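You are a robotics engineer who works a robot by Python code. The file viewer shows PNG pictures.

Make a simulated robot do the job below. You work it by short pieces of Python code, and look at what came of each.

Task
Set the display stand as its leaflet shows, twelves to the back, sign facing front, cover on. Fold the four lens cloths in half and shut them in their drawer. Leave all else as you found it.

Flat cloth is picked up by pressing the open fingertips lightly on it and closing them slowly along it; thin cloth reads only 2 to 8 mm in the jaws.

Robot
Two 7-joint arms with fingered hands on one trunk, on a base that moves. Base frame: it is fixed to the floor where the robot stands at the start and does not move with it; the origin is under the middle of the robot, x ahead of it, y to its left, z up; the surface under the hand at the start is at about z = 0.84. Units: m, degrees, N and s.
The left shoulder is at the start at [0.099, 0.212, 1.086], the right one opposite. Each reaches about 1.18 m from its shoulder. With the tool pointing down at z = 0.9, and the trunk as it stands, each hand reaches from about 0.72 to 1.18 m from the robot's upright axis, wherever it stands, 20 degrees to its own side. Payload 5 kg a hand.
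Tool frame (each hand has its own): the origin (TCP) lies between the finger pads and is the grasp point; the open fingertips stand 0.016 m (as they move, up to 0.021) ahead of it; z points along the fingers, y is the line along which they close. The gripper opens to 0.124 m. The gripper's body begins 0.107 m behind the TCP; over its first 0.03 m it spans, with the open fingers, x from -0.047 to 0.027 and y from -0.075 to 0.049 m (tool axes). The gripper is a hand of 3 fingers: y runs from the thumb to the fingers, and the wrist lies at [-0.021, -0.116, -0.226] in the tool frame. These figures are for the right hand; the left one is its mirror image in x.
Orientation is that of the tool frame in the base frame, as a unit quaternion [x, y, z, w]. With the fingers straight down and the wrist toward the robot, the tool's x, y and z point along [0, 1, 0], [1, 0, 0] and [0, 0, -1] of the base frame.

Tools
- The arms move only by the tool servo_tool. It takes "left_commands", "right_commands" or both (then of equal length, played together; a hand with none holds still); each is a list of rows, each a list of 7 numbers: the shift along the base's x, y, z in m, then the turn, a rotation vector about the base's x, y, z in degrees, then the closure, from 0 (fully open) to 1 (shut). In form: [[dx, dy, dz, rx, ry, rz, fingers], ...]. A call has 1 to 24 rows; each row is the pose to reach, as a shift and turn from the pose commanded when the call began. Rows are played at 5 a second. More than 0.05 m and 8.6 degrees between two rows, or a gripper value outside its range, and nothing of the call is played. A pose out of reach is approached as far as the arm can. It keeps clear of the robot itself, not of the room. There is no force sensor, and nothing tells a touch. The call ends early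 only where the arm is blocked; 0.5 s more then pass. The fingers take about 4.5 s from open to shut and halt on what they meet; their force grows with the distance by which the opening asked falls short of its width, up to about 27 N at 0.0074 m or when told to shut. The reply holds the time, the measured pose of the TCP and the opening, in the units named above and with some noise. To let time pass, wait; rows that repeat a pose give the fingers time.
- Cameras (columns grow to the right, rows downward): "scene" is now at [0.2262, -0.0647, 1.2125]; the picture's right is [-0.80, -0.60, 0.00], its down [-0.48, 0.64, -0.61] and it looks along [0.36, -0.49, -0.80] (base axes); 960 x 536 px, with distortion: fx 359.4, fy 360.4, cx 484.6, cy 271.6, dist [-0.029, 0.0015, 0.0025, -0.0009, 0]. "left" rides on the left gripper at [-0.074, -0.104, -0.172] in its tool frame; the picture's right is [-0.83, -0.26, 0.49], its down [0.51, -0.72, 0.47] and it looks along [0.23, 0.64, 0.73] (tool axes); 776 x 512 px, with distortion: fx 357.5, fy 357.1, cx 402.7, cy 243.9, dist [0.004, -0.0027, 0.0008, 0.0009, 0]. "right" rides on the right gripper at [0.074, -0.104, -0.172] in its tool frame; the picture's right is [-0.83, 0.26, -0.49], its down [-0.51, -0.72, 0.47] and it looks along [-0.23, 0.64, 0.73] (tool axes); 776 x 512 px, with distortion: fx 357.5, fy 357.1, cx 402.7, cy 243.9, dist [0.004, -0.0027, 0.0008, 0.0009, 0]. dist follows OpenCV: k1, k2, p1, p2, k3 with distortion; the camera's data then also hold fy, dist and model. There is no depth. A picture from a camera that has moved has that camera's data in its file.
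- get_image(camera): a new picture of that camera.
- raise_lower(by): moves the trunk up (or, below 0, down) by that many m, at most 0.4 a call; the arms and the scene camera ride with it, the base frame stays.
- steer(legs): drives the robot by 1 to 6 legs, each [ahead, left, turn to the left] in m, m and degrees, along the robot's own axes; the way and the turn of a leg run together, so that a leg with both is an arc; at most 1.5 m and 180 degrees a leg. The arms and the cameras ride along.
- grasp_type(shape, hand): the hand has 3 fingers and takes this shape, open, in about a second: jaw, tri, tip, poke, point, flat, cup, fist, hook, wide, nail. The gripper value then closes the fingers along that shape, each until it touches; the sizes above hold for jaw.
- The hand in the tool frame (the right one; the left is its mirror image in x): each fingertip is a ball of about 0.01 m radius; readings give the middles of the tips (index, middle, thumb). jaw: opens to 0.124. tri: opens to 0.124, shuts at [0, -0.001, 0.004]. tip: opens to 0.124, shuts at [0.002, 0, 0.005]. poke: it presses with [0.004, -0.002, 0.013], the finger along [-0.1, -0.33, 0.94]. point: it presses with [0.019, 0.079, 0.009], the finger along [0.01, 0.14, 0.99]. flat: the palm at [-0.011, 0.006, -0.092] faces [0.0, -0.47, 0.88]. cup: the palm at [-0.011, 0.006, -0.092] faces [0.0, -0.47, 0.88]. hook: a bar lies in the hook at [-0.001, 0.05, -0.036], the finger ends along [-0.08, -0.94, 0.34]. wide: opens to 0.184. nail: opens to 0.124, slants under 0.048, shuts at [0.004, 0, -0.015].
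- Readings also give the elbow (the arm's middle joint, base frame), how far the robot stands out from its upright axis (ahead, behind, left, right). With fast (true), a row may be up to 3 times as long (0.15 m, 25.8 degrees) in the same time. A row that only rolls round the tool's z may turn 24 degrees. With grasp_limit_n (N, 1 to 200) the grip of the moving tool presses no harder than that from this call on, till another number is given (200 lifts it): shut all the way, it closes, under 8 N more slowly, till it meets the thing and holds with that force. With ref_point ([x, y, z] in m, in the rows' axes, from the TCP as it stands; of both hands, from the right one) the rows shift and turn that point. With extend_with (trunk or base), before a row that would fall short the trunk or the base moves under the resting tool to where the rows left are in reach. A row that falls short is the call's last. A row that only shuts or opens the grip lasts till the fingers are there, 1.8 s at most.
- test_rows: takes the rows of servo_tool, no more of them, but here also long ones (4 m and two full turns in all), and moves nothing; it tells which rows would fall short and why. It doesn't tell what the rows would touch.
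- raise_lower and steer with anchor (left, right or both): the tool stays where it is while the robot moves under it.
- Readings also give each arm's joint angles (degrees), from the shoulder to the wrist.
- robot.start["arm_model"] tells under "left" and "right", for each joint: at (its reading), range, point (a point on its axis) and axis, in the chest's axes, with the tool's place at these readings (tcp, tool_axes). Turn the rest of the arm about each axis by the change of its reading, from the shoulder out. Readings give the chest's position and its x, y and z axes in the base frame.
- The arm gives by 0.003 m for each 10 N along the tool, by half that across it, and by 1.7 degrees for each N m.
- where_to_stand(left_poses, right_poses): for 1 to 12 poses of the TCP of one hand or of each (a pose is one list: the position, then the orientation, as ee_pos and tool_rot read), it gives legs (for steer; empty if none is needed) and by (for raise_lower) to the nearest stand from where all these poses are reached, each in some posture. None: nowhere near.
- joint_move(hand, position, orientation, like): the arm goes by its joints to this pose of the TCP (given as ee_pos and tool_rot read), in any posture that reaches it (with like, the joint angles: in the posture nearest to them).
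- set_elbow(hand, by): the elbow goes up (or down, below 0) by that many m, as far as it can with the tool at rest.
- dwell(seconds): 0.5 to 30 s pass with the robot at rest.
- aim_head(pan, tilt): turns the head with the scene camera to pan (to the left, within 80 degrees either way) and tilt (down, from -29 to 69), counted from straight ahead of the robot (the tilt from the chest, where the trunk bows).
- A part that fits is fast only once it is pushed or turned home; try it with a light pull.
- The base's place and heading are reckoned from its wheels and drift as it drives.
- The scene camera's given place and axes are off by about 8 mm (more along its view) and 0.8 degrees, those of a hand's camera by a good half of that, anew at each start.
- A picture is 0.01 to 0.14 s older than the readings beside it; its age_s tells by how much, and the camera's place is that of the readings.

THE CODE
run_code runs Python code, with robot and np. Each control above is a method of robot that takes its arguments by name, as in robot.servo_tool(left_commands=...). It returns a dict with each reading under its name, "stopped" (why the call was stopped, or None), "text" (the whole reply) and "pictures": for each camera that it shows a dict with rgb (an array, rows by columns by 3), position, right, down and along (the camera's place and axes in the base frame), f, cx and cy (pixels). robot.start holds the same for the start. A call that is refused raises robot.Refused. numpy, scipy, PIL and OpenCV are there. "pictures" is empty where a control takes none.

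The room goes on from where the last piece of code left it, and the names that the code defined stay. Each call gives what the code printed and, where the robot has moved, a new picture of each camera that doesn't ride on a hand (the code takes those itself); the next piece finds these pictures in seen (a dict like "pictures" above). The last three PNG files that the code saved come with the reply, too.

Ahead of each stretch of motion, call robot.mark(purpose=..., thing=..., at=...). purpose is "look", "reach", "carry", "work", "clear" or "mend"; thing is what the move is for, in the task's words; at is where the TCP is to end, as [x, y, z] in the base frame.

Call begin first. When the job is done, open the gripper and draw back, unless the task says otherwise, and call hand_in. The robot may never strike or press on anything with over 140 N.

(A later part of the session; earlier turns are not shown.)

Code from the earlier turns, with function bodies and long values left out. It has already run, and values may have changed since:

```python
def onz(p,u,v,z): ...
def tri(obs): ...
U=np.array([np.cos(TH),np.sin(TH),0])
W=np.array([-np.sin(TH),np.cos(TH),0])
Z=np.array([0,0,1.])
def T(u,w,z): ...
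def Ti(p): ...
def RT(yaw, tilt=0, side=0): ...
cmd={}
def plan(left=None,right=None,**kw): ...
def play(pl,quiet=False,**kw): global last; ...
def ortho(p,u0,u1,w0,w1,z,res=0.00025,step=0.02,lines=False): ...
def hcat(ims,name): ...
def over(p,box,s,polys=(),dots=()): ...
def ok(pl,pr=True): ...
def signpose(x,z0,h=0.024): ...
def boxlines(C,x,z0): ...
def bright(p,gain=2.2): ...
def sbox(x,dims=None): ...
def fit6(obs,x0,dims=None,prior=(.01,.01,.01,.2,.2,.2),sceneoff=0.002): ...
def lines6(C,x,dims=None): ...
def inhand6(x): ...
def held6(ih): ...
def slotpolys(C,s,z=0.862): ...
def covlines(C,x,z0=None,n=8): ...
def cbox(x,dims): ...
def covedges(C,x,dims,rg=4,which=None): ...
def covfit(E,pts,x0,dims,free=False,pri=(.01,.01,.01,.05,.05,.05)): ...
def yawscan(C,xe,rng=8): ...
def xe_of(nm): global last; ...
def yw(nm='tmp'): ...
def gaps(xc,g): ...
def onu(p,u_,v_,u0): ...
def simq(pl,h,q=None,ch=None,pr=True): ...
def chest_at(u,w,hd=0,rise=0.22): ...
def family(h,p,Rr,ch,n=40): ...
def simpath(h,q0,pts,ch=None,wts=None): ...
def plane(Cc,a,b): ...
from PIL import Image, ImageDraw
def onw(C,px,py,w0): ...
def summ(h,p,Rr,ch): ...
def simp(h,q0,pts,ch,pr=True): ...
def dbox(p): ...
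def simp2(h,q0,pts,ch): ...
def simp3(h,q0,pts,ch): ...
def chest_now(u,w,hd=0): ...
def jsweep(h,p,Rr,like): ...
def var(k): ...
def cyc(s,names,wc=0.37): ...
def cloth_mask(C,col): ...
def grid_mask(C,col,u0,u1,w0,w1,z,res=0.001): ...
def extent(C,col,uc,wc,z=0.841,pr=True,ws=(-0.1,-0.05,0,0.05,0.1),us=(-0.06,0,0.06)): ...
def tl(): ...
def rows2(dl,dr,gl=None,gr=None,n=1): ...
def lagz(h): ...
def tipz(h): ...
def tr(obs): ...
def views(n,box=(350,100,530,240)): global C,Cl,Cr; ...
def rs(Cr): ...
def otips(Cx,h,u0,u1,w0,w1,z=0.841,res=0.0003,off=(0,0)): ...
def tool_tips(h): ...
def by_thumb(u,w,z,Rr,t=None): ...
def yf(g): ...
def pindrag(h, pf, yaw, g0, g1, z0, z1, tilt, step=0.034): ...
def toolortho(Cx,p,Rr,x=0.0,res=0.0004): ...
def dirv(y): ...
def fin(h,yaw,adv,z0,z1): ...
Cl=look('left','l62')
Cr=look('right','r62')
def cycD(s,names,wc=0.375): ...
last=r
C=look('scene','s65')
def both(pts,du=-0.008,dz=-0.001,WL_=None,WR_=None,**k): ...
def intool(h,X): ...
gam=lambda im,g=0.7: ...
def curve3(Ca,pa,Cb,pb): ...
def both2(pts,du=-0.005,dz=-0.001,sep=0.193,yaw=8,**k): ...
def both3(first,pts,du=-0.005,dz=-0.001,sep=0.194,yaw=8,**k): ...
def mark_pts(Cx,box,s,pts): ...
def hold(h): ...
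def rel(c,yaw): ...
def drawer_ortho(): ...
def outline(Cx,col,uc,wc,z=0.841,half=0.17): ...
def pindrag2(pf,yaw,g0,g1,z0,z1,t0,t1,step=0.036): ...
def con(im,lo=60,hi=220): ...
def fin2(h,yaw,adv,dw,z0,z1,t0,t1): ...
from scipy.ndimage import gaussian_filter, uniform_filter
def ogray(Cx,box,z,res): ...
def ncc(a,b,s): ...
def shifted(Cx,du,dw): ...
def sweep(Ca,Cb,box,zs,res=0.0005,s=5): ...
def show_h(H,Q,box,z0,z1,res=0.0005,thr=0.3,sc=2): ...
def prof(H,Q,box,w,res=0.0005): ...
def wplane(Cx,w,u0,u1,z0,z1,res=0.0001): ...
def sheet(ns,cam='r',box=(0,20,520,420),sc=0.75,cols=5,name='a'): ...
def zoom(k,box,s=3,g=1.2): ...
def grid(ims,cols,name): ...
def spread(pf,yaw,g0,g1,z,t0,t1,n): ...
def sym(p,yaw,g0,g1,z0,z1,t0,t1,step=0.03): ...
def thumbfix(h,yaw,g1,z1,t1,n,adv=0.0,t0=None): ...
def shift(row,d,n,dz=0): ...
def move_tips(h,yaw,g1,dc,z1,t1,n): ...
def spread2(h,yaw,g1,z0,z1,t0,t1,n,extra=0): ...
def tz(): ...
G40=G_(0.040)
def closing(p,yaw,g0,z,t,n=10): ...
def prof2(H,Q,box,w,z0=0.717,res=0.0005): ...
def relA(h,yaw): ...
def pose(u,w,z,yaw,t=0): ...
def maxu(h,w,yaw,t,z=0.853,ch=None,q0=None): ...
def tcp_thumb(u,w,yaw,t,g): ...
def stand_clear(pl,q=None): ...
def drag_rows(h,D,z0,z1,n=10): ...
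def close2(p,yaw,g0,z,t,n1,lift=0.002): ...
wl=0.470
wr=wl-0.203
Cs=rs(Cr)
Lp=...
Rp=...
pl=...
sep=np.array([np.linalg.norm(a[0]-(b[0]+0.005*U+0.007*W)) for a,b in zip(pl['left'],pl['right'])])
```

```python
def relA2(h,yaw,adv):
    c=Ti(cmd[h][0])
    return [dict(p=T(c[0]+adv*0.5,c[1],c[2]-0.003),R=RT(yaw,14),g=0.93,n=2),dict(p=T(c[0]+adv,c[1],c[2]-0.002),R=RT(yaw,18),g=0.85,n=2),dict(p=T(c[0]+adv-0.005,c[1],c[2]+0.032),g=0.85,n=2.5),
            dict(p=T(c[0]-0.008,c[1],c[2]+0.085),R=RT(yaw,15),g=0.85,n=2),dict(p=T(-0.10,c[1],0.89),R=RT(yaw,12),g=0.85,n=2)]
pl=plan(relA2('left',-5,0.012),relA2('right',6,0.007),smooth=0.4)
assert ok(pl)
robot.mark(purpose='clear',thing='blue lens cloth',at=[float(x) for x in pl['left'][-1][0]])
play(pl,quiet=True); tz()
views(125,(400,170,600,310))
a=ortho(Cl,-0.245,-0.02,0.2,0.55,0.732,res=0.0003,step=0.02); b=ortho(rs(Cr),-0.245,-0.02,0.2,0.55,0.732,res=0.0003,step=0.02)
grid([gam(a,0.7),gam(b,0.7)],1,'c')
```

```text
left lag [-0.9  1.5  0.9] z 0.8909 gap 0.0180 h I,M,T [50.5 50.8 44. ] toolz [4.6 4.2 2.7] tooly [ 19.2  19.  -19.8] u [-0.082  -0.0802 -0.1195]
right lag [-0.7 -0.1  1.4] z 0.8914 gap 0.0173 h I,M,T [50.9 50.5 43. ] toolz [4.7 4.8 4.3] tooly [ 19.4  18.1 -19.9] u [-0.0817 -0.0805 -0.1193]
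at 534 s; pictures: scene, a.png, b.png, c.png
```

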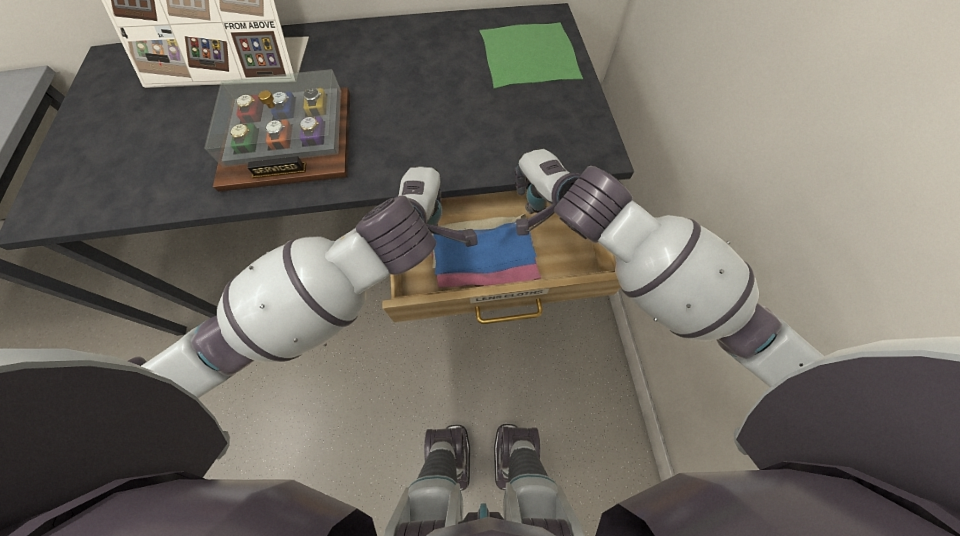

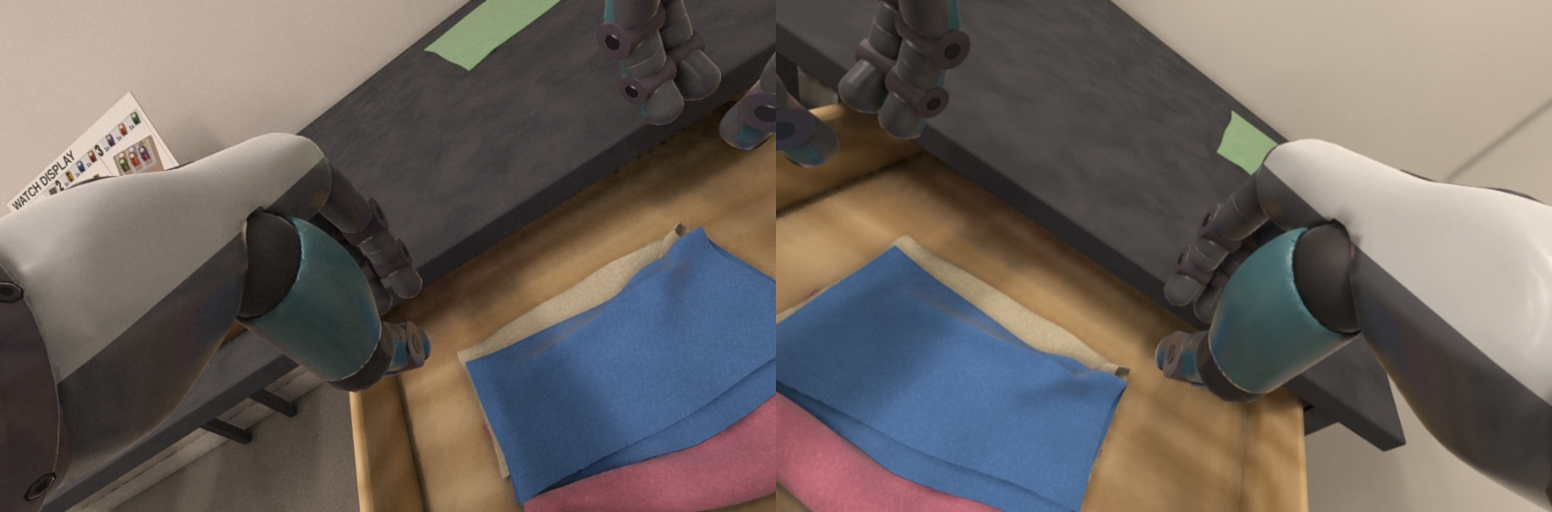

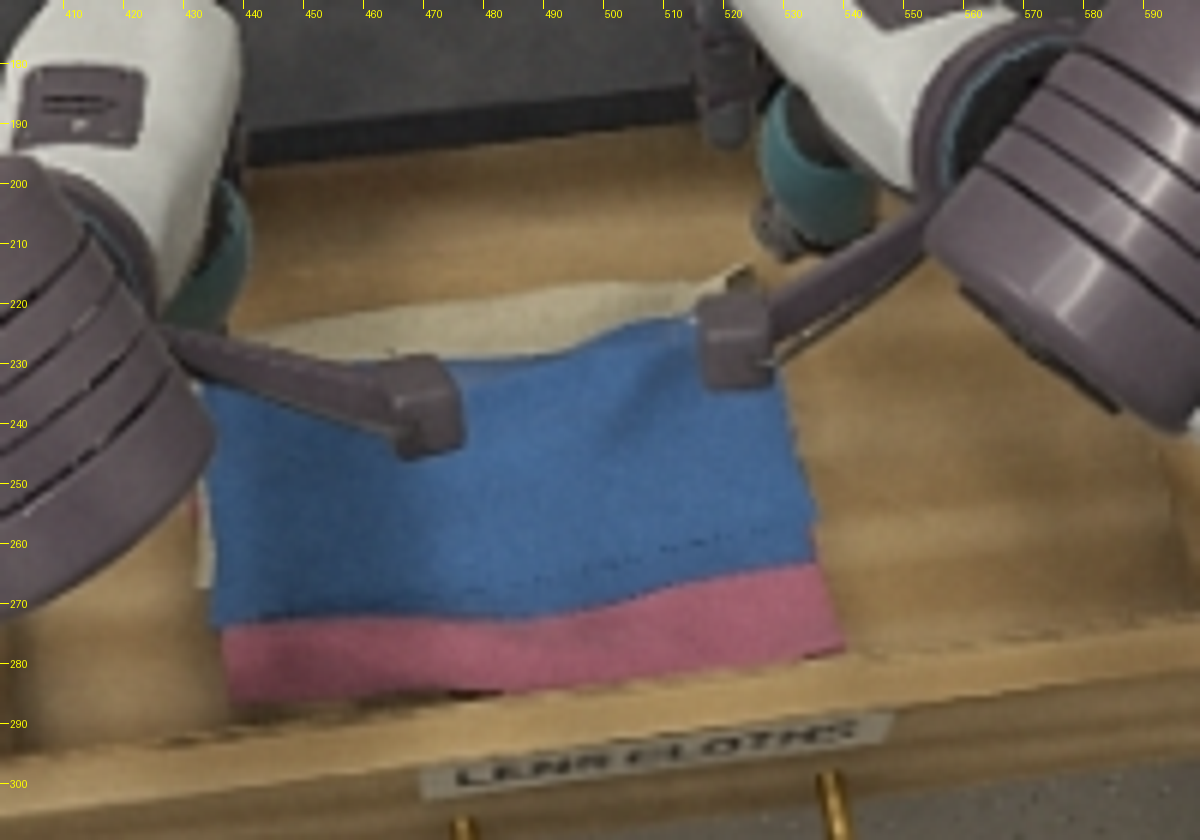

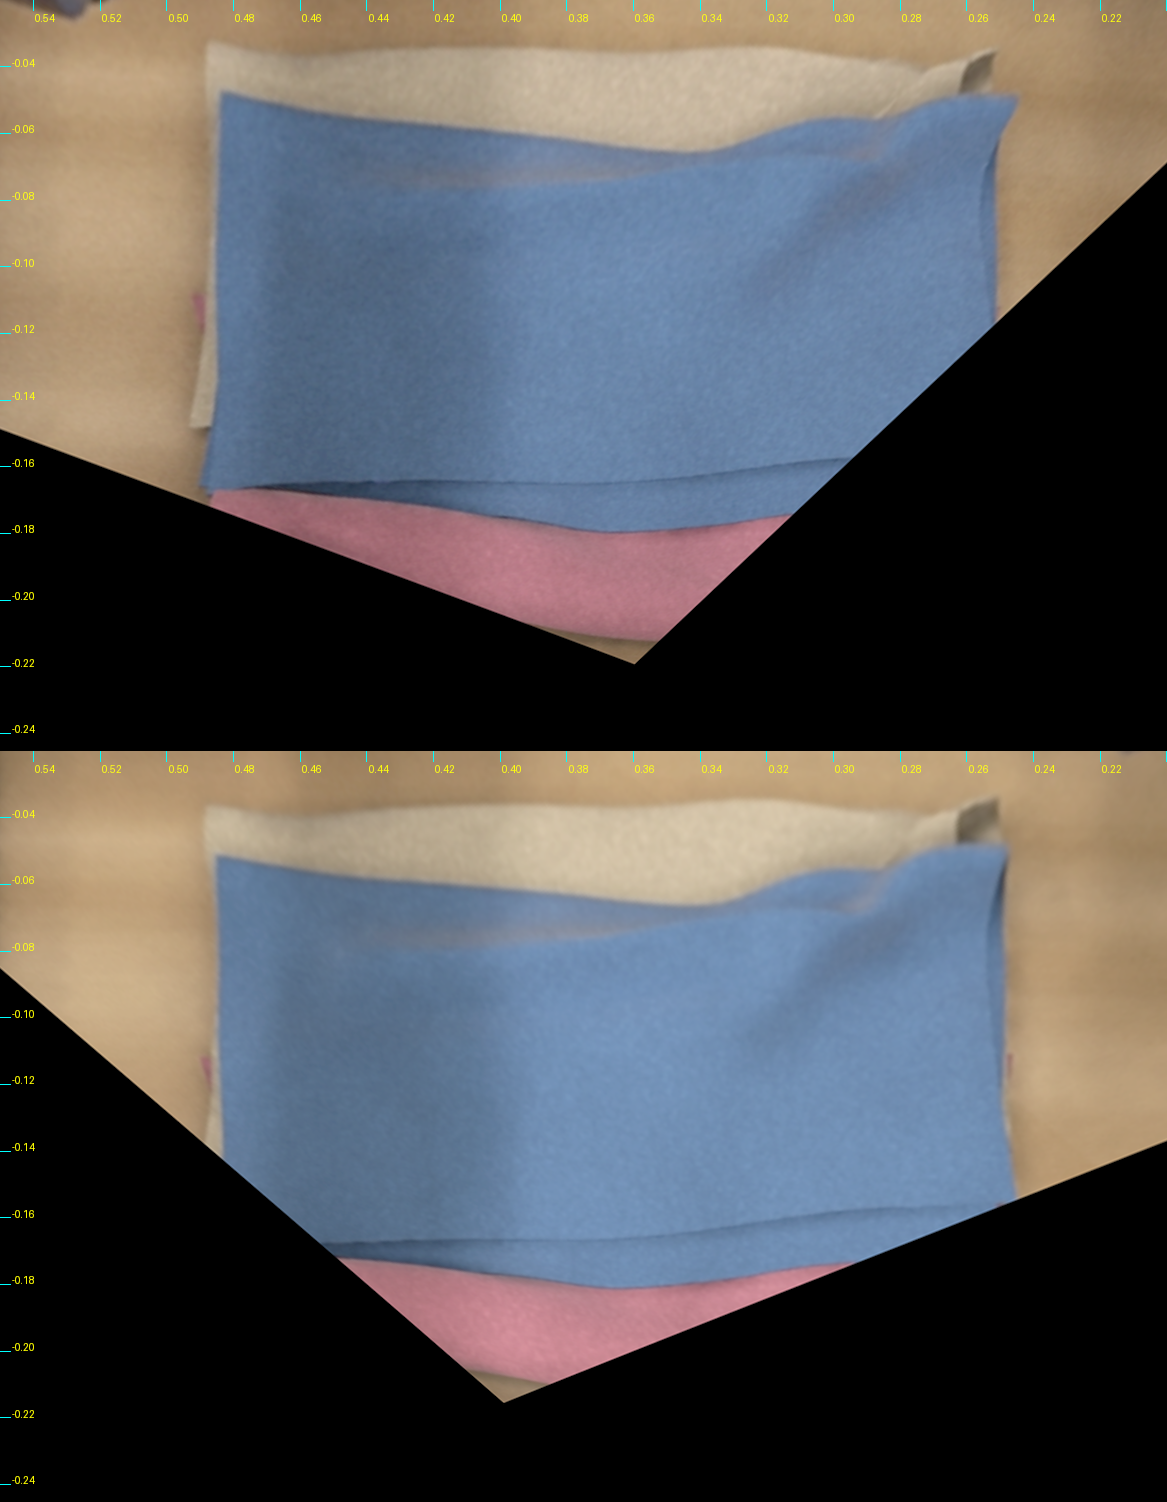

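```python
aL=tcp_thumb(0.328,0.252,-12,22,0.85); aR=tcp_thumb(0.324,0.049,1,22,0.85); print(aL,aR)
L=[dict(p=T(0.01,0.425,0.908),R=RT(-7,14),v=0.047),dict(p=T(aL[0]-0.03,aL[1]+0.012,0.897),R=RT(-12,22),v=0.047),dict(p=T(aL[0],aL[1],0.876),v=0.02),dict(p=T(aL[0],aL[1],0.8585),v=0.008)]
Rr=[dict(p=T(0.008,0.222,0.908),R=RT(5,14),v=0.047),dict(p=T(aR[0]-0.03,aR[1]+0.012,0.897),R=RT(1,22),v=0.047),dict(p=T(aR[0],aR[1],0.875),v=0.02),dict(p=T(aR[0],aR[1],0.857),v=0.008)]
pl=plan(L,Rr,smooth=0.7)
print(len(pl['left']),ok(pl),min(stand_clear(pl)[0]))
for h in pl: o=simq(pl,h,pr=False); print(h,min(x[1][1] for x in o), o[-1][0].round(), max(x[2] for x in o))
assert ok(pl) and min(x[1][1] for x in o)>-0.125
robot.mark(purpose='reach',thing='green lens cloth',at=[float(x) for x in pl['left'][-1][0]])
play(pl,quiet=True); tz(); print(last['chest position'])
views(126,(440,10,640,160))
hcat([otips(Cl,'left',0.26,0.6,-0.02,0.32,res=0.0005),otips(Cr,'right',0.26,0.6,-0.02,0.32,res=0.0005)],'b')
```

```text
[0.34380771 0.24863997 0.01084355] [0.3401584  0.04928205 0.01084355]
16 True 0.139
left 0.5686 [ 61.   0. -52.  42.  -4. -35.  53.] 0.00018194095544602306
right -0.0677 [ 60.  21. -47.  42.  44. -22.   4.] 0.00021275765545177965
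left lag [-1.2  1.2  2.5] z 0.8610 gap 0.0184 h I,M,T [24.  24.2 11. ] toolz [4.6 4.2 3.4] tooly [ 19.2  19.  -18.4] u [0.3597 0.3645 0.3271]
right lag [-1.3  0.6  3.6] z 0.8606 gap 0.0173 h I,M,T [23.6 23.   9.9] toolz [4.7 4.8 3.6] tooly [ 19.4  18.1 -19.5] u [0.3585 0.3578 0.3223]
[-0.164, -0.1475, 1.379]
at 538 s; pictures: scene, a.png, b.png
```

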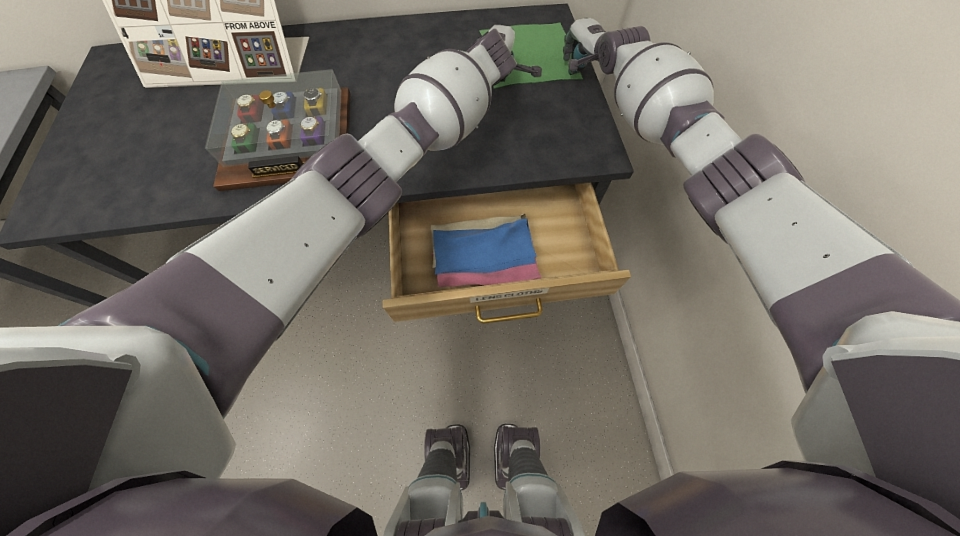

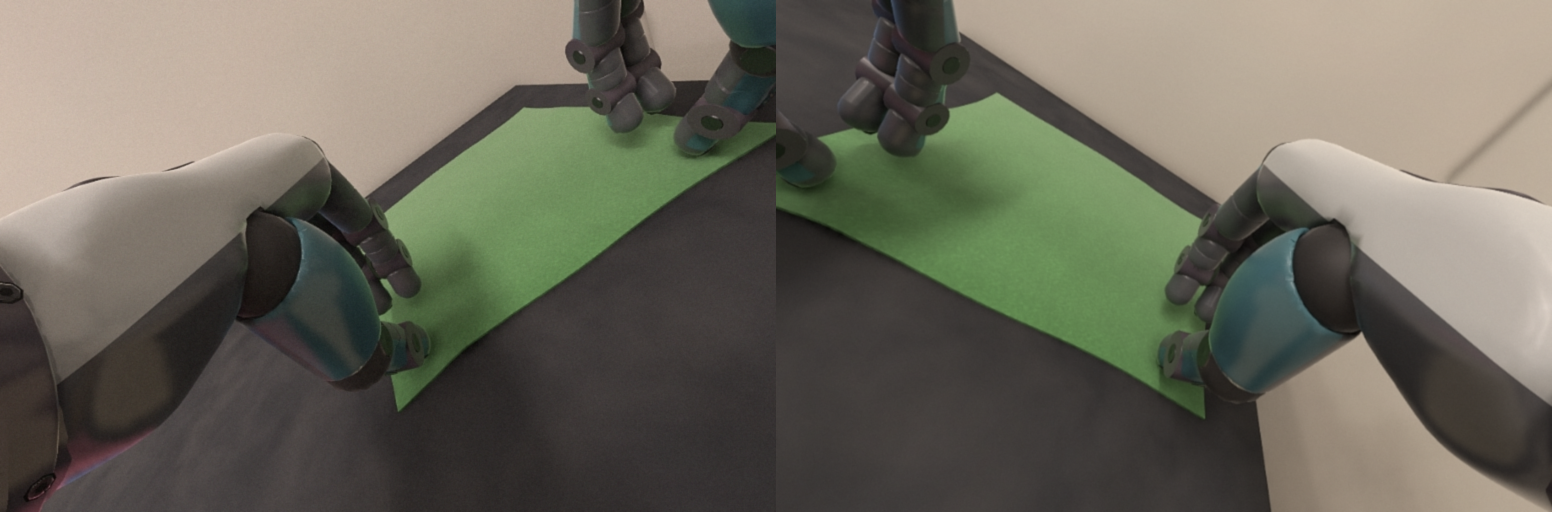

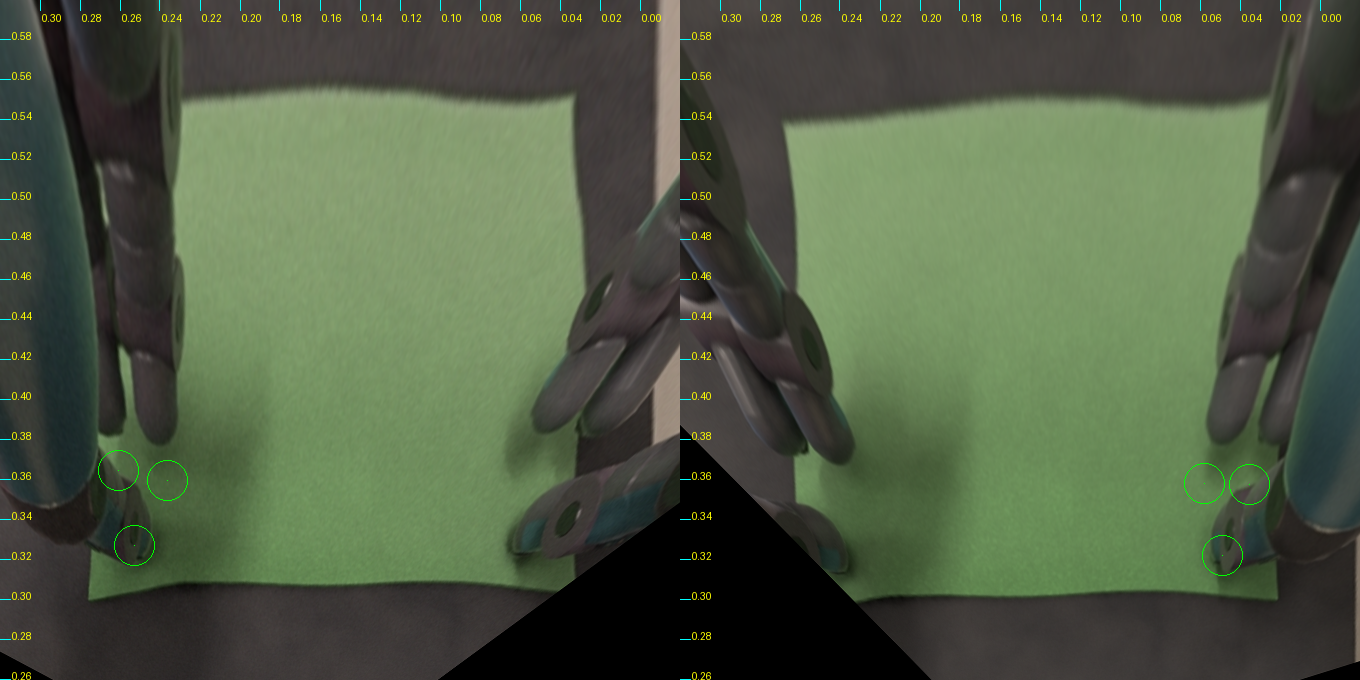

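```python
pl={'left':drag_rows('left',0.20,0.8578,0.8575),'right':drag_rows('right',0.20,0.8568,0.8570)}
o=simq(pl,'right',pr=False); print(min(x[1][1] for x in o))
assert ok(pl) and min(x[1][1] for x in o)>-0.128
robot.mark(purpose='work',thing='green lens cloth',at=[float(x) for x in pl['left'][-1][0]])
play(pl,quiet=True); tz(); print(Ti(last['right_elbow']))
views(127,(440,40,640,200))
for Cx in (C,Cl,Cr): extent(Cx,'green',0.23,0.152,ws=(-0.105,-0.095,-0.05,0,0.05,0.085,0.095),us=(-0.03,0,0.03))
hcat([otips(Cl,'left',0.06,0.40,-0.02,0.32,res=0.0005),otips(Cr,'right',0.06,0.40,-0.02,0.32,res=0.0005)],'b')
```

```text
-0.0759
left lag [-0.1  0.5  4.5] z 0.8620 gap 0.0176 h I,M,T [25.  25.3 10.9] toolz [4.6 4.2 4. ] tooly [ 19.2  19.  -19.6] u [0.1608 0.1657 0.1274]
right lag [0.3 1.4 4.2] z 0.8612 gap 0.0173 h I,M,T [24.3 23.6 10.4] toolz [4.7 4.8 3.6] tooly [ 19.4  18.1 -19.5] u [0.16   0.1593 0.1238]
[-0.4822 -0.0767  1.0409]
  u front/back at w [0.047 0.057 0.102 0.152 0.202 0.237 0.247] [[0.1555, 0.3585], [0.1145, 0.3605], [0.1135, 0.3615], [0.1135, 0.3645], [0.1385, 0.3625], [0.3185, 0.3595], [0.3085, 0.3565]] 
  w right/left [[0.0555, 0.2005], [0.0465, 0.1905], [0.0335, 0.2735]]
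  u front/back at w [0.047 0.057 0.102 0.152 0.202 0.237 0.247] [[0.1545, 0.3465], [0.1425, 0.3465], [0.1135, 0.3495], [0.1115, 0.3535], [0.1135, 0.3515], [0.1405, 0.1635], [0.1515, 0.1825]] 
  w right/left [[0.0505, 0.2565], [0.0335, 0.2595], [0.0275, 0.2285]]
  u front/back at w [0.047 0.057 0.102 0.152 0.202 0.237 0.247] [[0.1505, 0.3475], [0.1065, 0.3495], [0.1085, 0.3525], [0.1055, 0.3525], [0.1315, 0.3465], [0.1325, 0.3425], [0.1385, 0.3405]] 
  w right/left [[0.0295, 0.2455], [0.0515, 0.2535], [0.0455, 0.2625]]
at 540 s; pictures: scene, a.png, b.png
```

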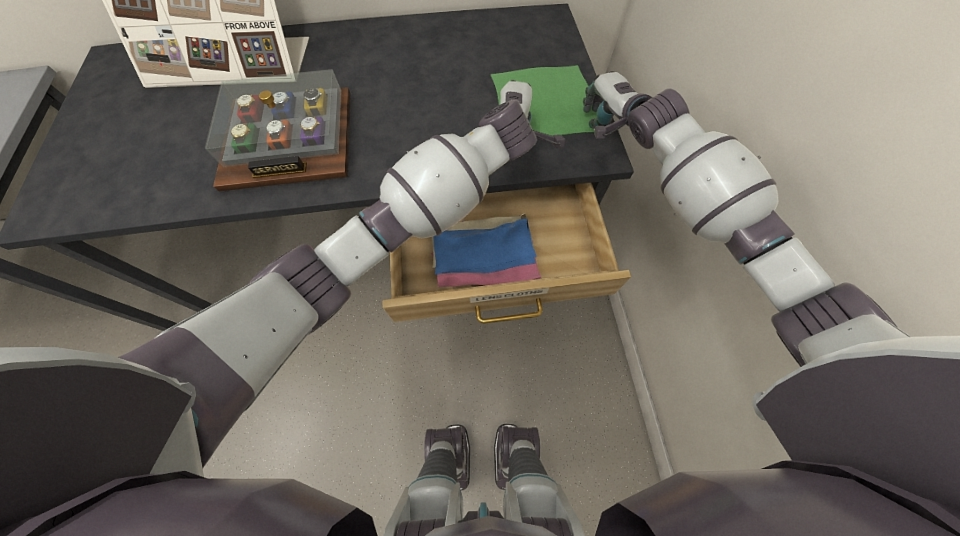

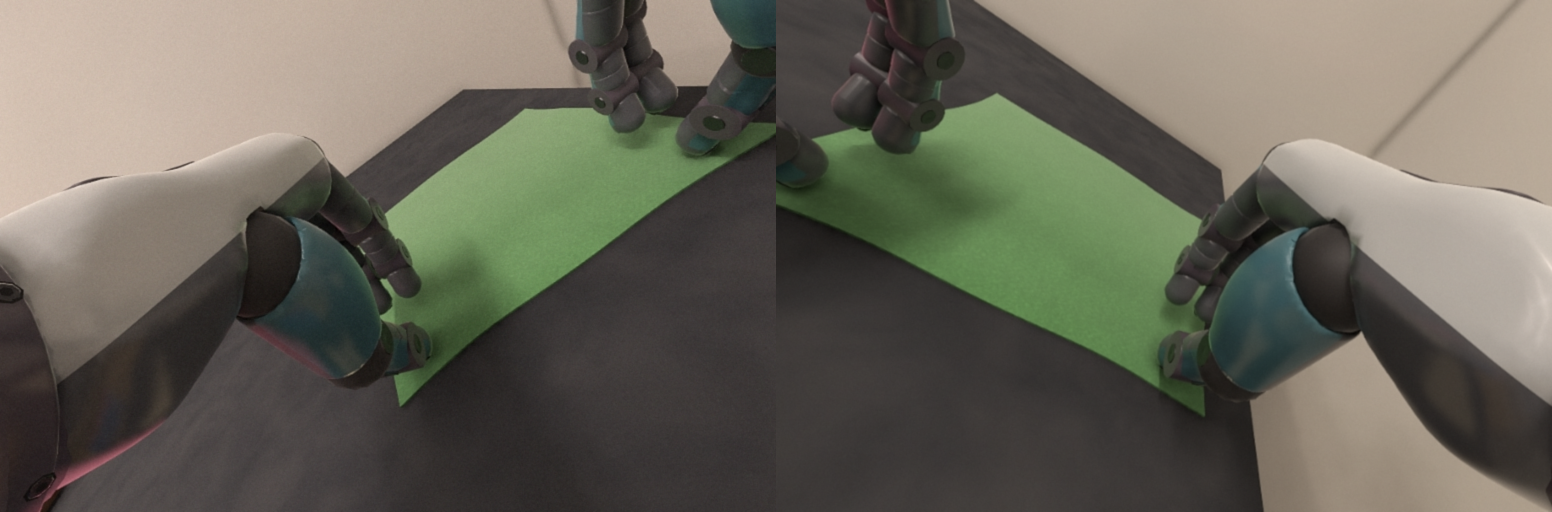

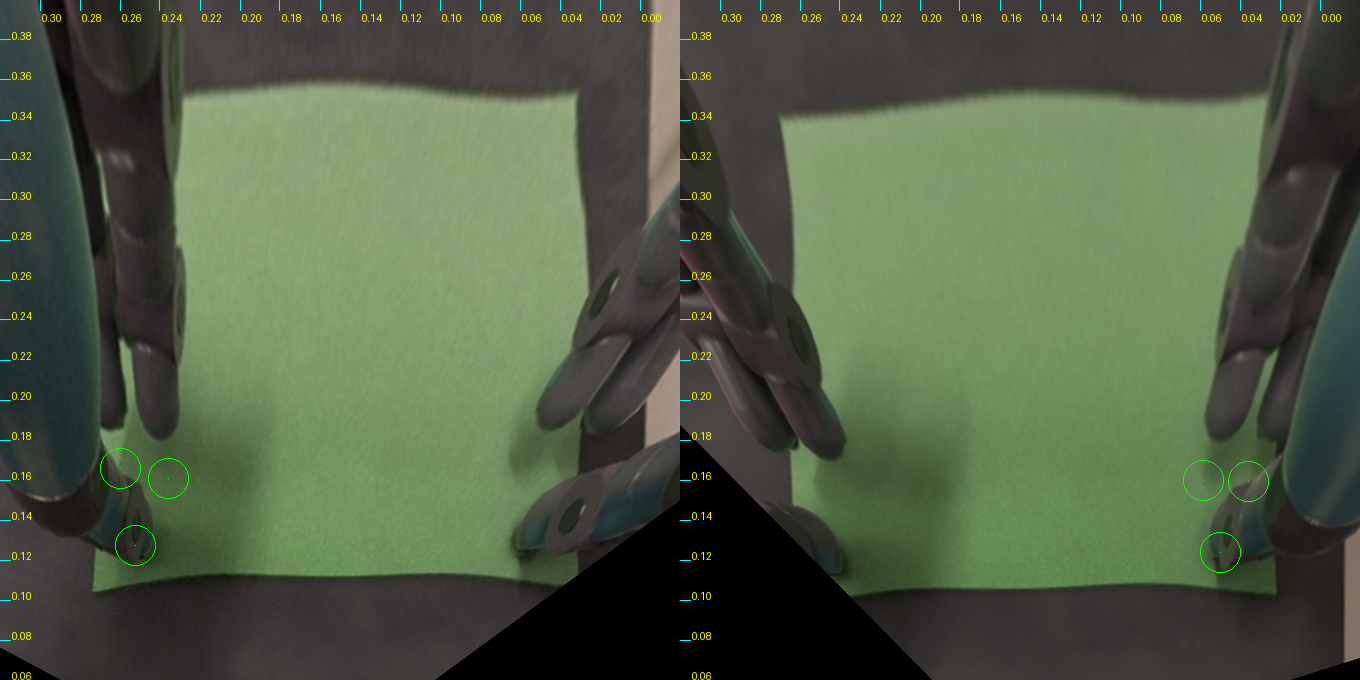

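```python
yL,yR=-5,3
pL=np.array([0.2300,0.246]); pR=np.array([0.2270,0.047])
cl,cr=cmd['left'][0],cmd['right'][0]
zL,zR=0.8514,0.8496
pl=plan([dict(p=cl+0.018*Z,n=2),dict(p=T(*pL,0.870),R=RT(yL,0.3),g=G40,n=5),dict(p=T(*pL,zL),n=3)],
        [dict(p=cr+0.018*Z,n=2),dict(p=T(*pR,0.869),R=RT(yR,0.3),g=G40,n=5),dict(p=T(*pR,zR),n=3)],smooth=0.4)
print(len(pl['left'])); assert ok(pl)
robot.mark(purpose='reach',thing='green lens cloth',at=[float(x) for x in pl['left'][-1][0]])
play(pl,quiet=True,grasp_limit_n=16); tz()
views(128,(440,40,640,200))
for Cx in (C,Cl,Cr): extent(Cx,'green',0.23,0.152,ws=(-0.105,-0.095,-0.05,0,0.05,0.085,0.095),us=(-0.03,0,0.03))
hcat([otips(Cl,'left',0.06,0.40,-0.02,0.32,res=0.0005),otips(Cr,'right',0.06,0.40,-0.02,0.32,res=0.0005)],'b')
```

```text
11
left lag [-0.6  1.1  3.4] z 0.8548 gap 0.0374 h I,M,T [10.3 10.5 10.9] toolz [4.7 4.4 3.7] tooly [ 30.1  29.6 -30.2] u [0.2585 0.2602 0.1993]
right lag [-0.4 -0.1  4.1] z 0.8537 gap 0.0371 h I,M,T [8.9 9.2 9.3] toolz [5.  4.7 4.2] tooly [ 29.4  28.7 -29.8] u [0.2556 0.2561 0.1969]
  u front/back at w [0.047 0.057 0.102 0.152 0.202 0.237 0.247] [[0.1065, 0.1865], [0.1075, 0.3565], [0.1105, 0.3565], [0.1105, 0.3605], [0.1105, 0.2405], [0.1125, 0.1625], [0.1105, 0.1585]] 
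  w right/left [[0.0585, 0.2735], [0.0505, 0.2595], [0.0675, 0.1875]]
  u front/back at w [0.047 0.057 0.102 0.152 0.202 0.237 0.247] [[0.2195, 0.3535], [nan, 0.3525], [nan, 0.3555], [0.1115, 0.3595], [0.1135, 0.3555], [nan, 0.2435], [nan, 0.2505]] 
  w right/left [[0.0605, 0.2135], [0.0245, 0.2655], [0.0715, 0.2075]]
  u front/back at w [0.047 0.057 0.102 0.152 0.202 0.237 0.247] [[nan, 0.2495], [nan, 0.3485], [nan, 0.3515], [0.1055, 0.3545], [nan, 0.3485], [0.2085, 0.3455], [0.2105, 0.3455]] 
  w right/left [[0.0505, 0.1855], [0.0255, 0.2625], [0.0635, 0.1765]]
at 543 s; pictures: scene, a.png, b.png
```

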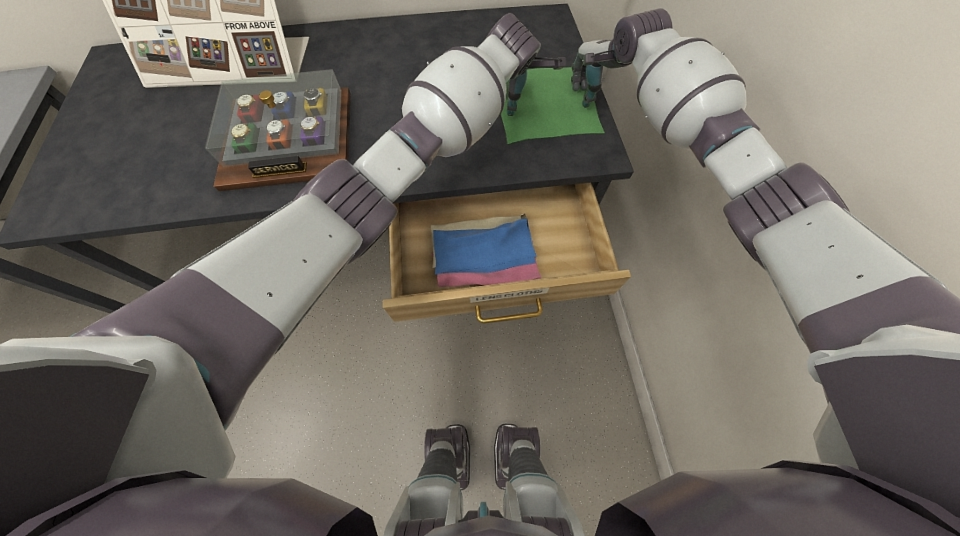

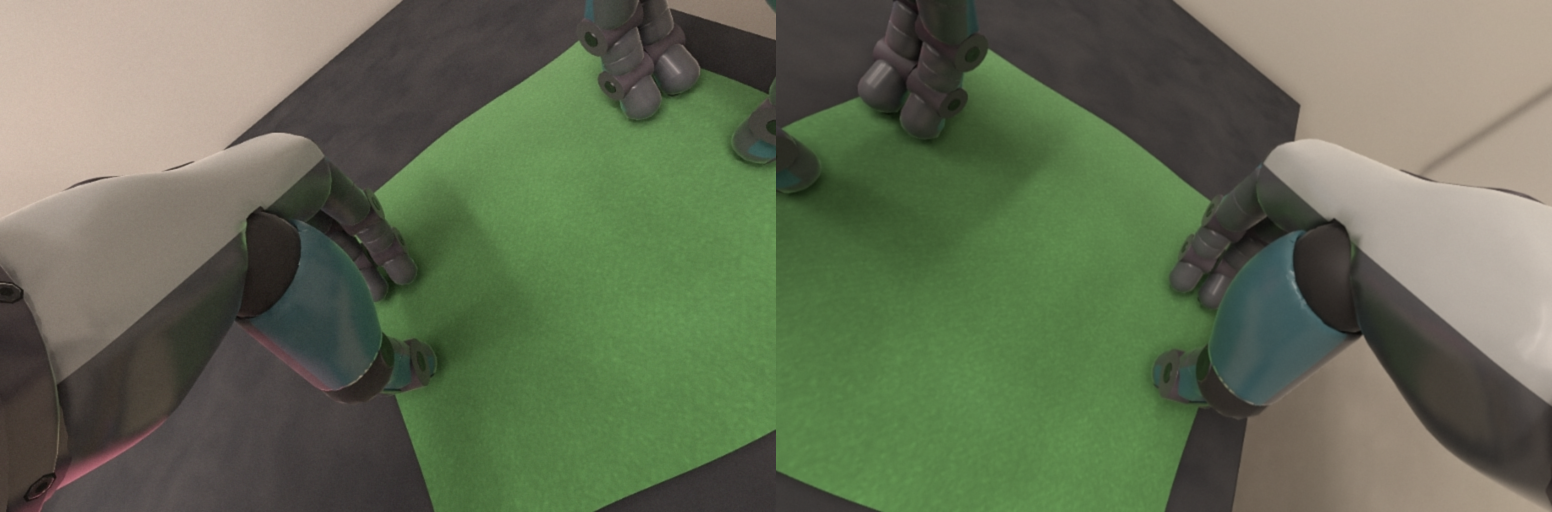

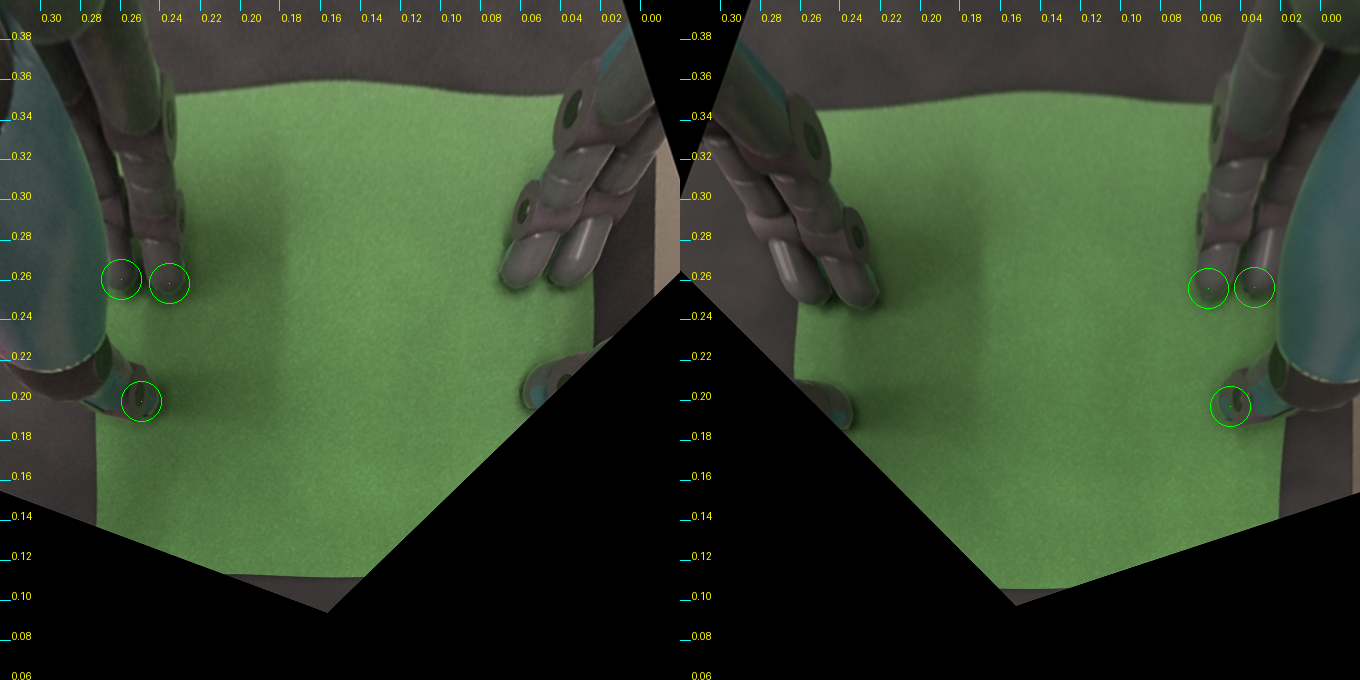

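```python
pl={'left':[(T(*pL,zL),RT(yL,-0.6),G40)]+sym(pL,yL,G40,0.87,zL,zL-0.0008,-0.6,-0.2,0.024),'right':[(T(*pR,zR),RT(yR,-0.6),G40)]+sym(pR,yR,G40,0.87,zR-0.0002,zR-0.0012,-0.6,0.0,0.024)}
play(pl,quiet=True); tz()
views(129,(440,40,640,200))
grid([zoom('r129',(0,30,280,240),3,1.0),zoom('l129',(496,10,776,220),3,1.0)],2,'b')
for Cx in (C,Cl,Cr): extent(Cx,'green',0.23,0.152,ws=(-0.105,-0.095,-0.05,0,0.05,0.085,0.095),us=(-0.03,0,0.03))
```

```text
left lag [-0.4  1.8  2.8] z 0.8534 gap 0.0151 h I,M,T [ 9.5  8.2 10.8] toolz [3.9 5.1 2.7] tooly [ 16.   16.9 -15.4] u [0.2447 0.2477 0.2142]
right lag [-0.2  0.8  3.8] z 0.8522 gap 0.0119 h I,M,T [ 7.7  8.3 11.3] toolz [4.5 3.8 0.9] tooly [11.7 15.2 -8.4] u [0.2381 0.2427 0.2183]
  u front/back at w [0.047 0.057 0.102 0.152 0.202 0.237 0.247] [[0.1285, 0.3495], [0.1275, 0.3515], [0.1235, 0.3535], [0.1175, 0.3555], [0.1135, 0.2035], [0.1075, 0.3255], [0.1035, 0.1855]] 
  w right/left [[0.0285, 0.2705], [0.0695, 0.1935], [0.0675, 0.1825]]
  u front/back at w [0.047 0.057 0.102 0.152 0.202 0.237 0.247] [[nan, 0.3495], [nan, 0.3495], [nan, 0.3515], [0.1185, 0.3565], [0.1155, 0.3515], [nan, 0.3465], [nan, 0.1975]] 
  w right/left [[nan, 0.2685], [0.0645, 0.2075], [0.0695, 0.1865]]
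  u front/back at w [0.047 0.057 0.102 0.152 0.202 0.237 0.247] [[nan, 0.3455], [nan, 0.3455], [0.1195, 0.3485], [0.1125, 0.3505], [nan, 0.3445], [nan, 0.3415], [nan, 0.3405]] 
  w right/left [[0.0205, 0.2055], [0.0575, 0.2615], [0.0615, 0.1855]]
at 546 s; pictures: scene, a.png, b.png
```

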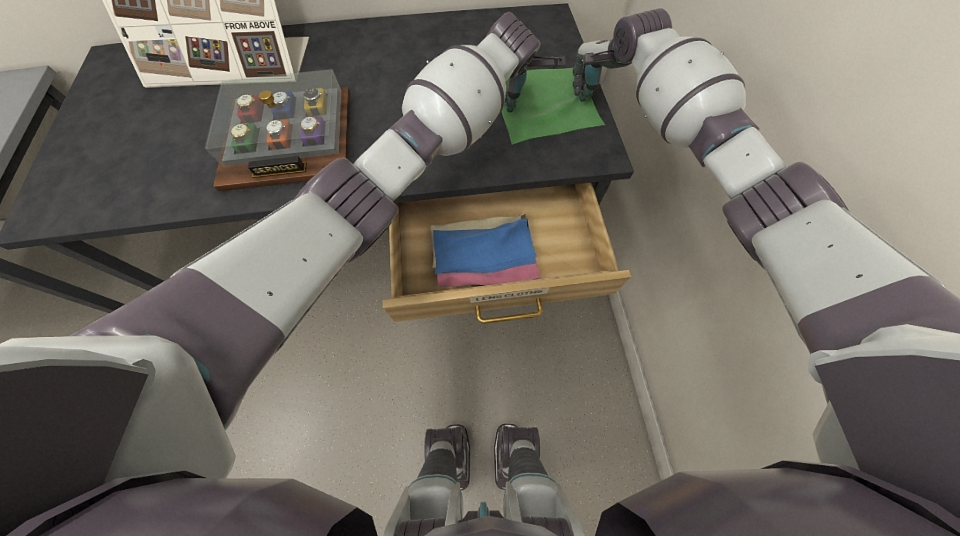

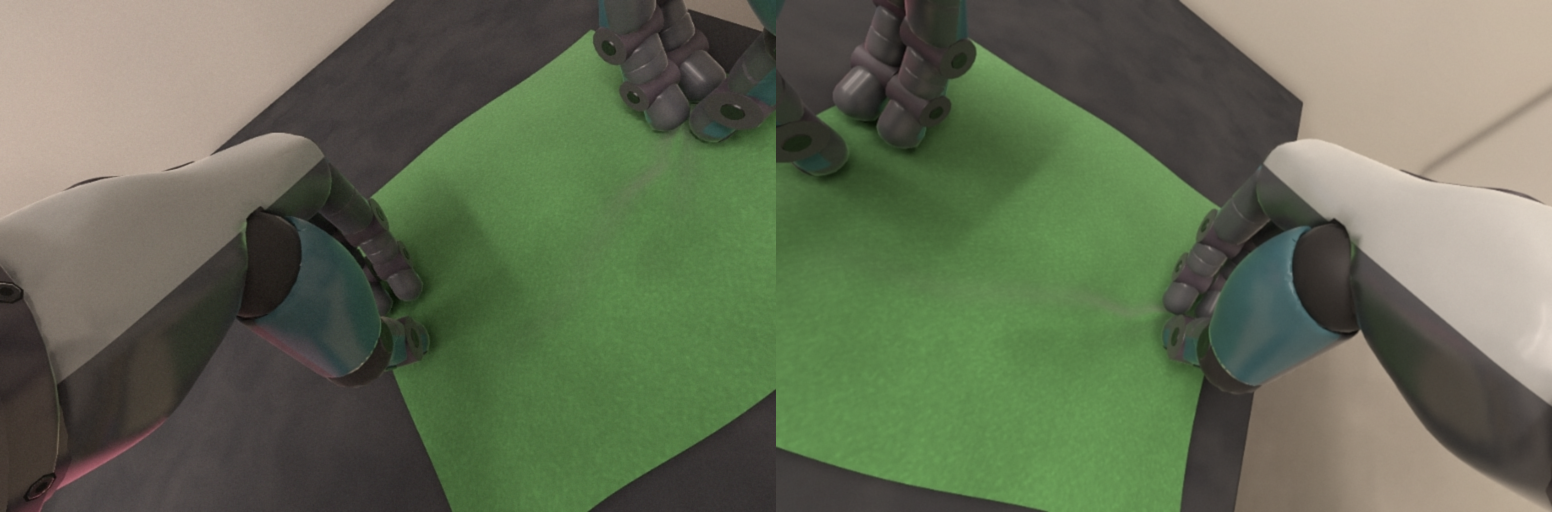

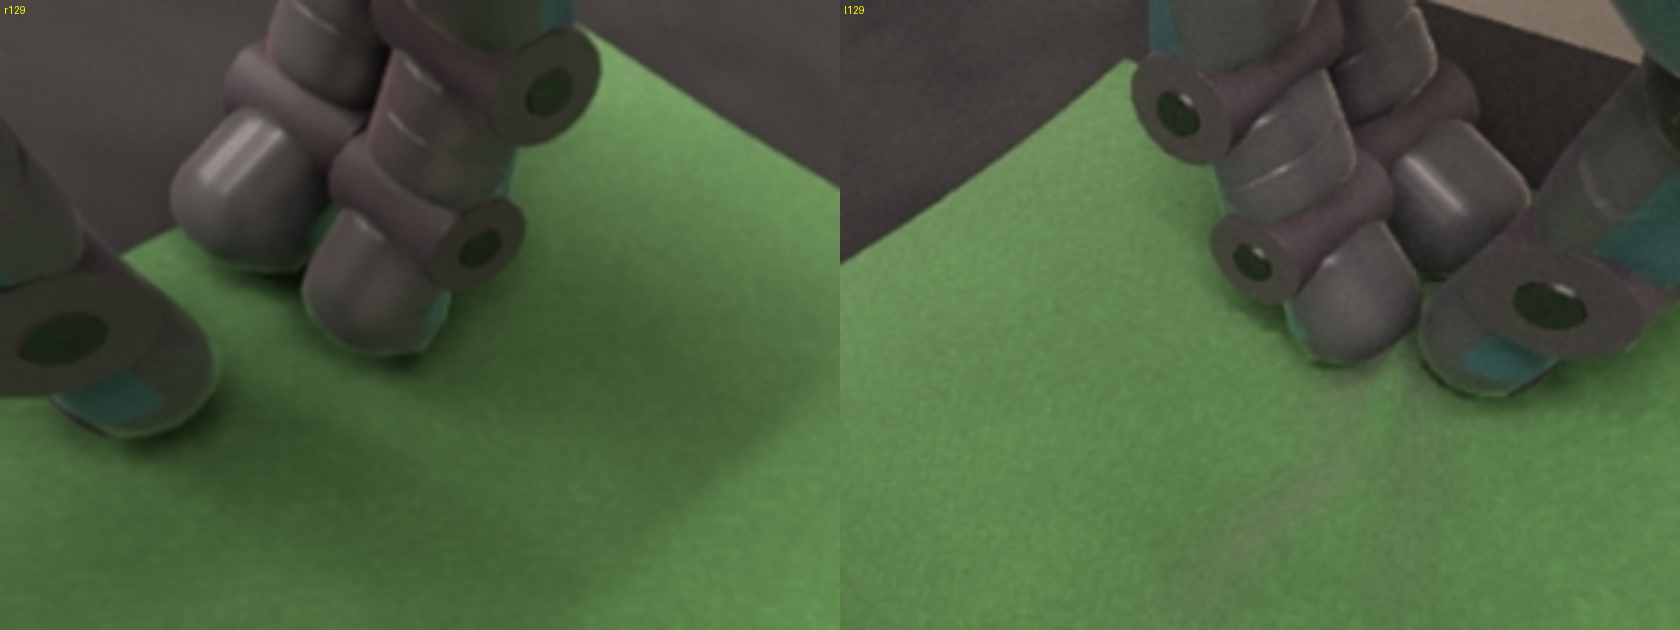

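```python
Cs=shifted(Cr,0.005,0.007)
box=(0.13,0.31,0.02,0.29)
H,Q=sweep(Cl,Cs,box,np.arange(0.830,0.865,0.001),s=8)
show_h(H,Q,box,0.834,0.854).save('a.png')
for w in (0.08,0.11,0.14,0.17,0.20,0.22): prof(H,Q,box,w)
def hp(im,s=25,k=5):
    a=np.array(im).astype('f4'); g=a.mean(2); m=gaussian_filter(g,s); g=gaussian_filter(g,2); return Image.fromarray(np.clip(128+k*128*(g-m)/np.maximum(m,20),0,255).astype('u1')).convert('RGB')
hcat([hp(ortho(Cx,0.08,0.37,0.0,0.3,0.843,res=0.0005),30,4) for Cx in (Cl,Cs,C)],'b')
```

```text
w 0.08 0.14:- 0.15:- 0.16:- 0.17:- 0.18:-7 0.19:-6 0.20:-5 0.21:-2 0.22:3 0.23:-3 0.24:-4 0.25:-5 0.26:-4 0.27:-4 0.28:-4 0.29:-3 0.30:-3
w 0.11 0.14:- 0.15:- 0.16:-7 0.17:-7 0.18:-6 0.19:-3 0.20:4 0.21:5 0.22:-1 0.23:-4 0.24:-5 0.25:-4 0.26:-4 0.27:-4 0.28:-3 0.29:-3 0.30:-3
w 0.14 0.14:-8 0.15:- 0.16:-7 0.17:- 0.18:2 0.19:- 0.20:- 0.21:- 0.22:-5 0.23:-5 0.24:-5 0.25:-5 0.26:-4 0.27:-4 0.28:-3 0.29:-4 0.30:-3
w 0.17 0.14:- 0.15:- 0.16:- 0.17:- 0.18:- 0.19:- 0.20:- 0.21:- 0.22:- 0.23:- 0.24:- 0.25:- 0.26:- 0.27:-4 0.28:-4 0.29:- 0.30:-2
w 0.2 0.14:- 0.15:- 0.16:- 0.17:- 0.18:- 0.19:- 0.20:- 0.21:- 0.22:- 0.23:- 0.24:- 0.25:- 0.26:- 0.27:- 0.28:- 0.29:- 0.30:-
w 0.22 0.14:- 0.15:- 0.16:- 0.17:- 0.18:- 0.19:- 0.20:- 0.21:- 0.22:- 0.23:- 0.24:1 0.25:7 0.26:- 0.27:- 0.28:- 0.29:- 0.30:-
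at 546 s; pictures: a.png, b.png
```

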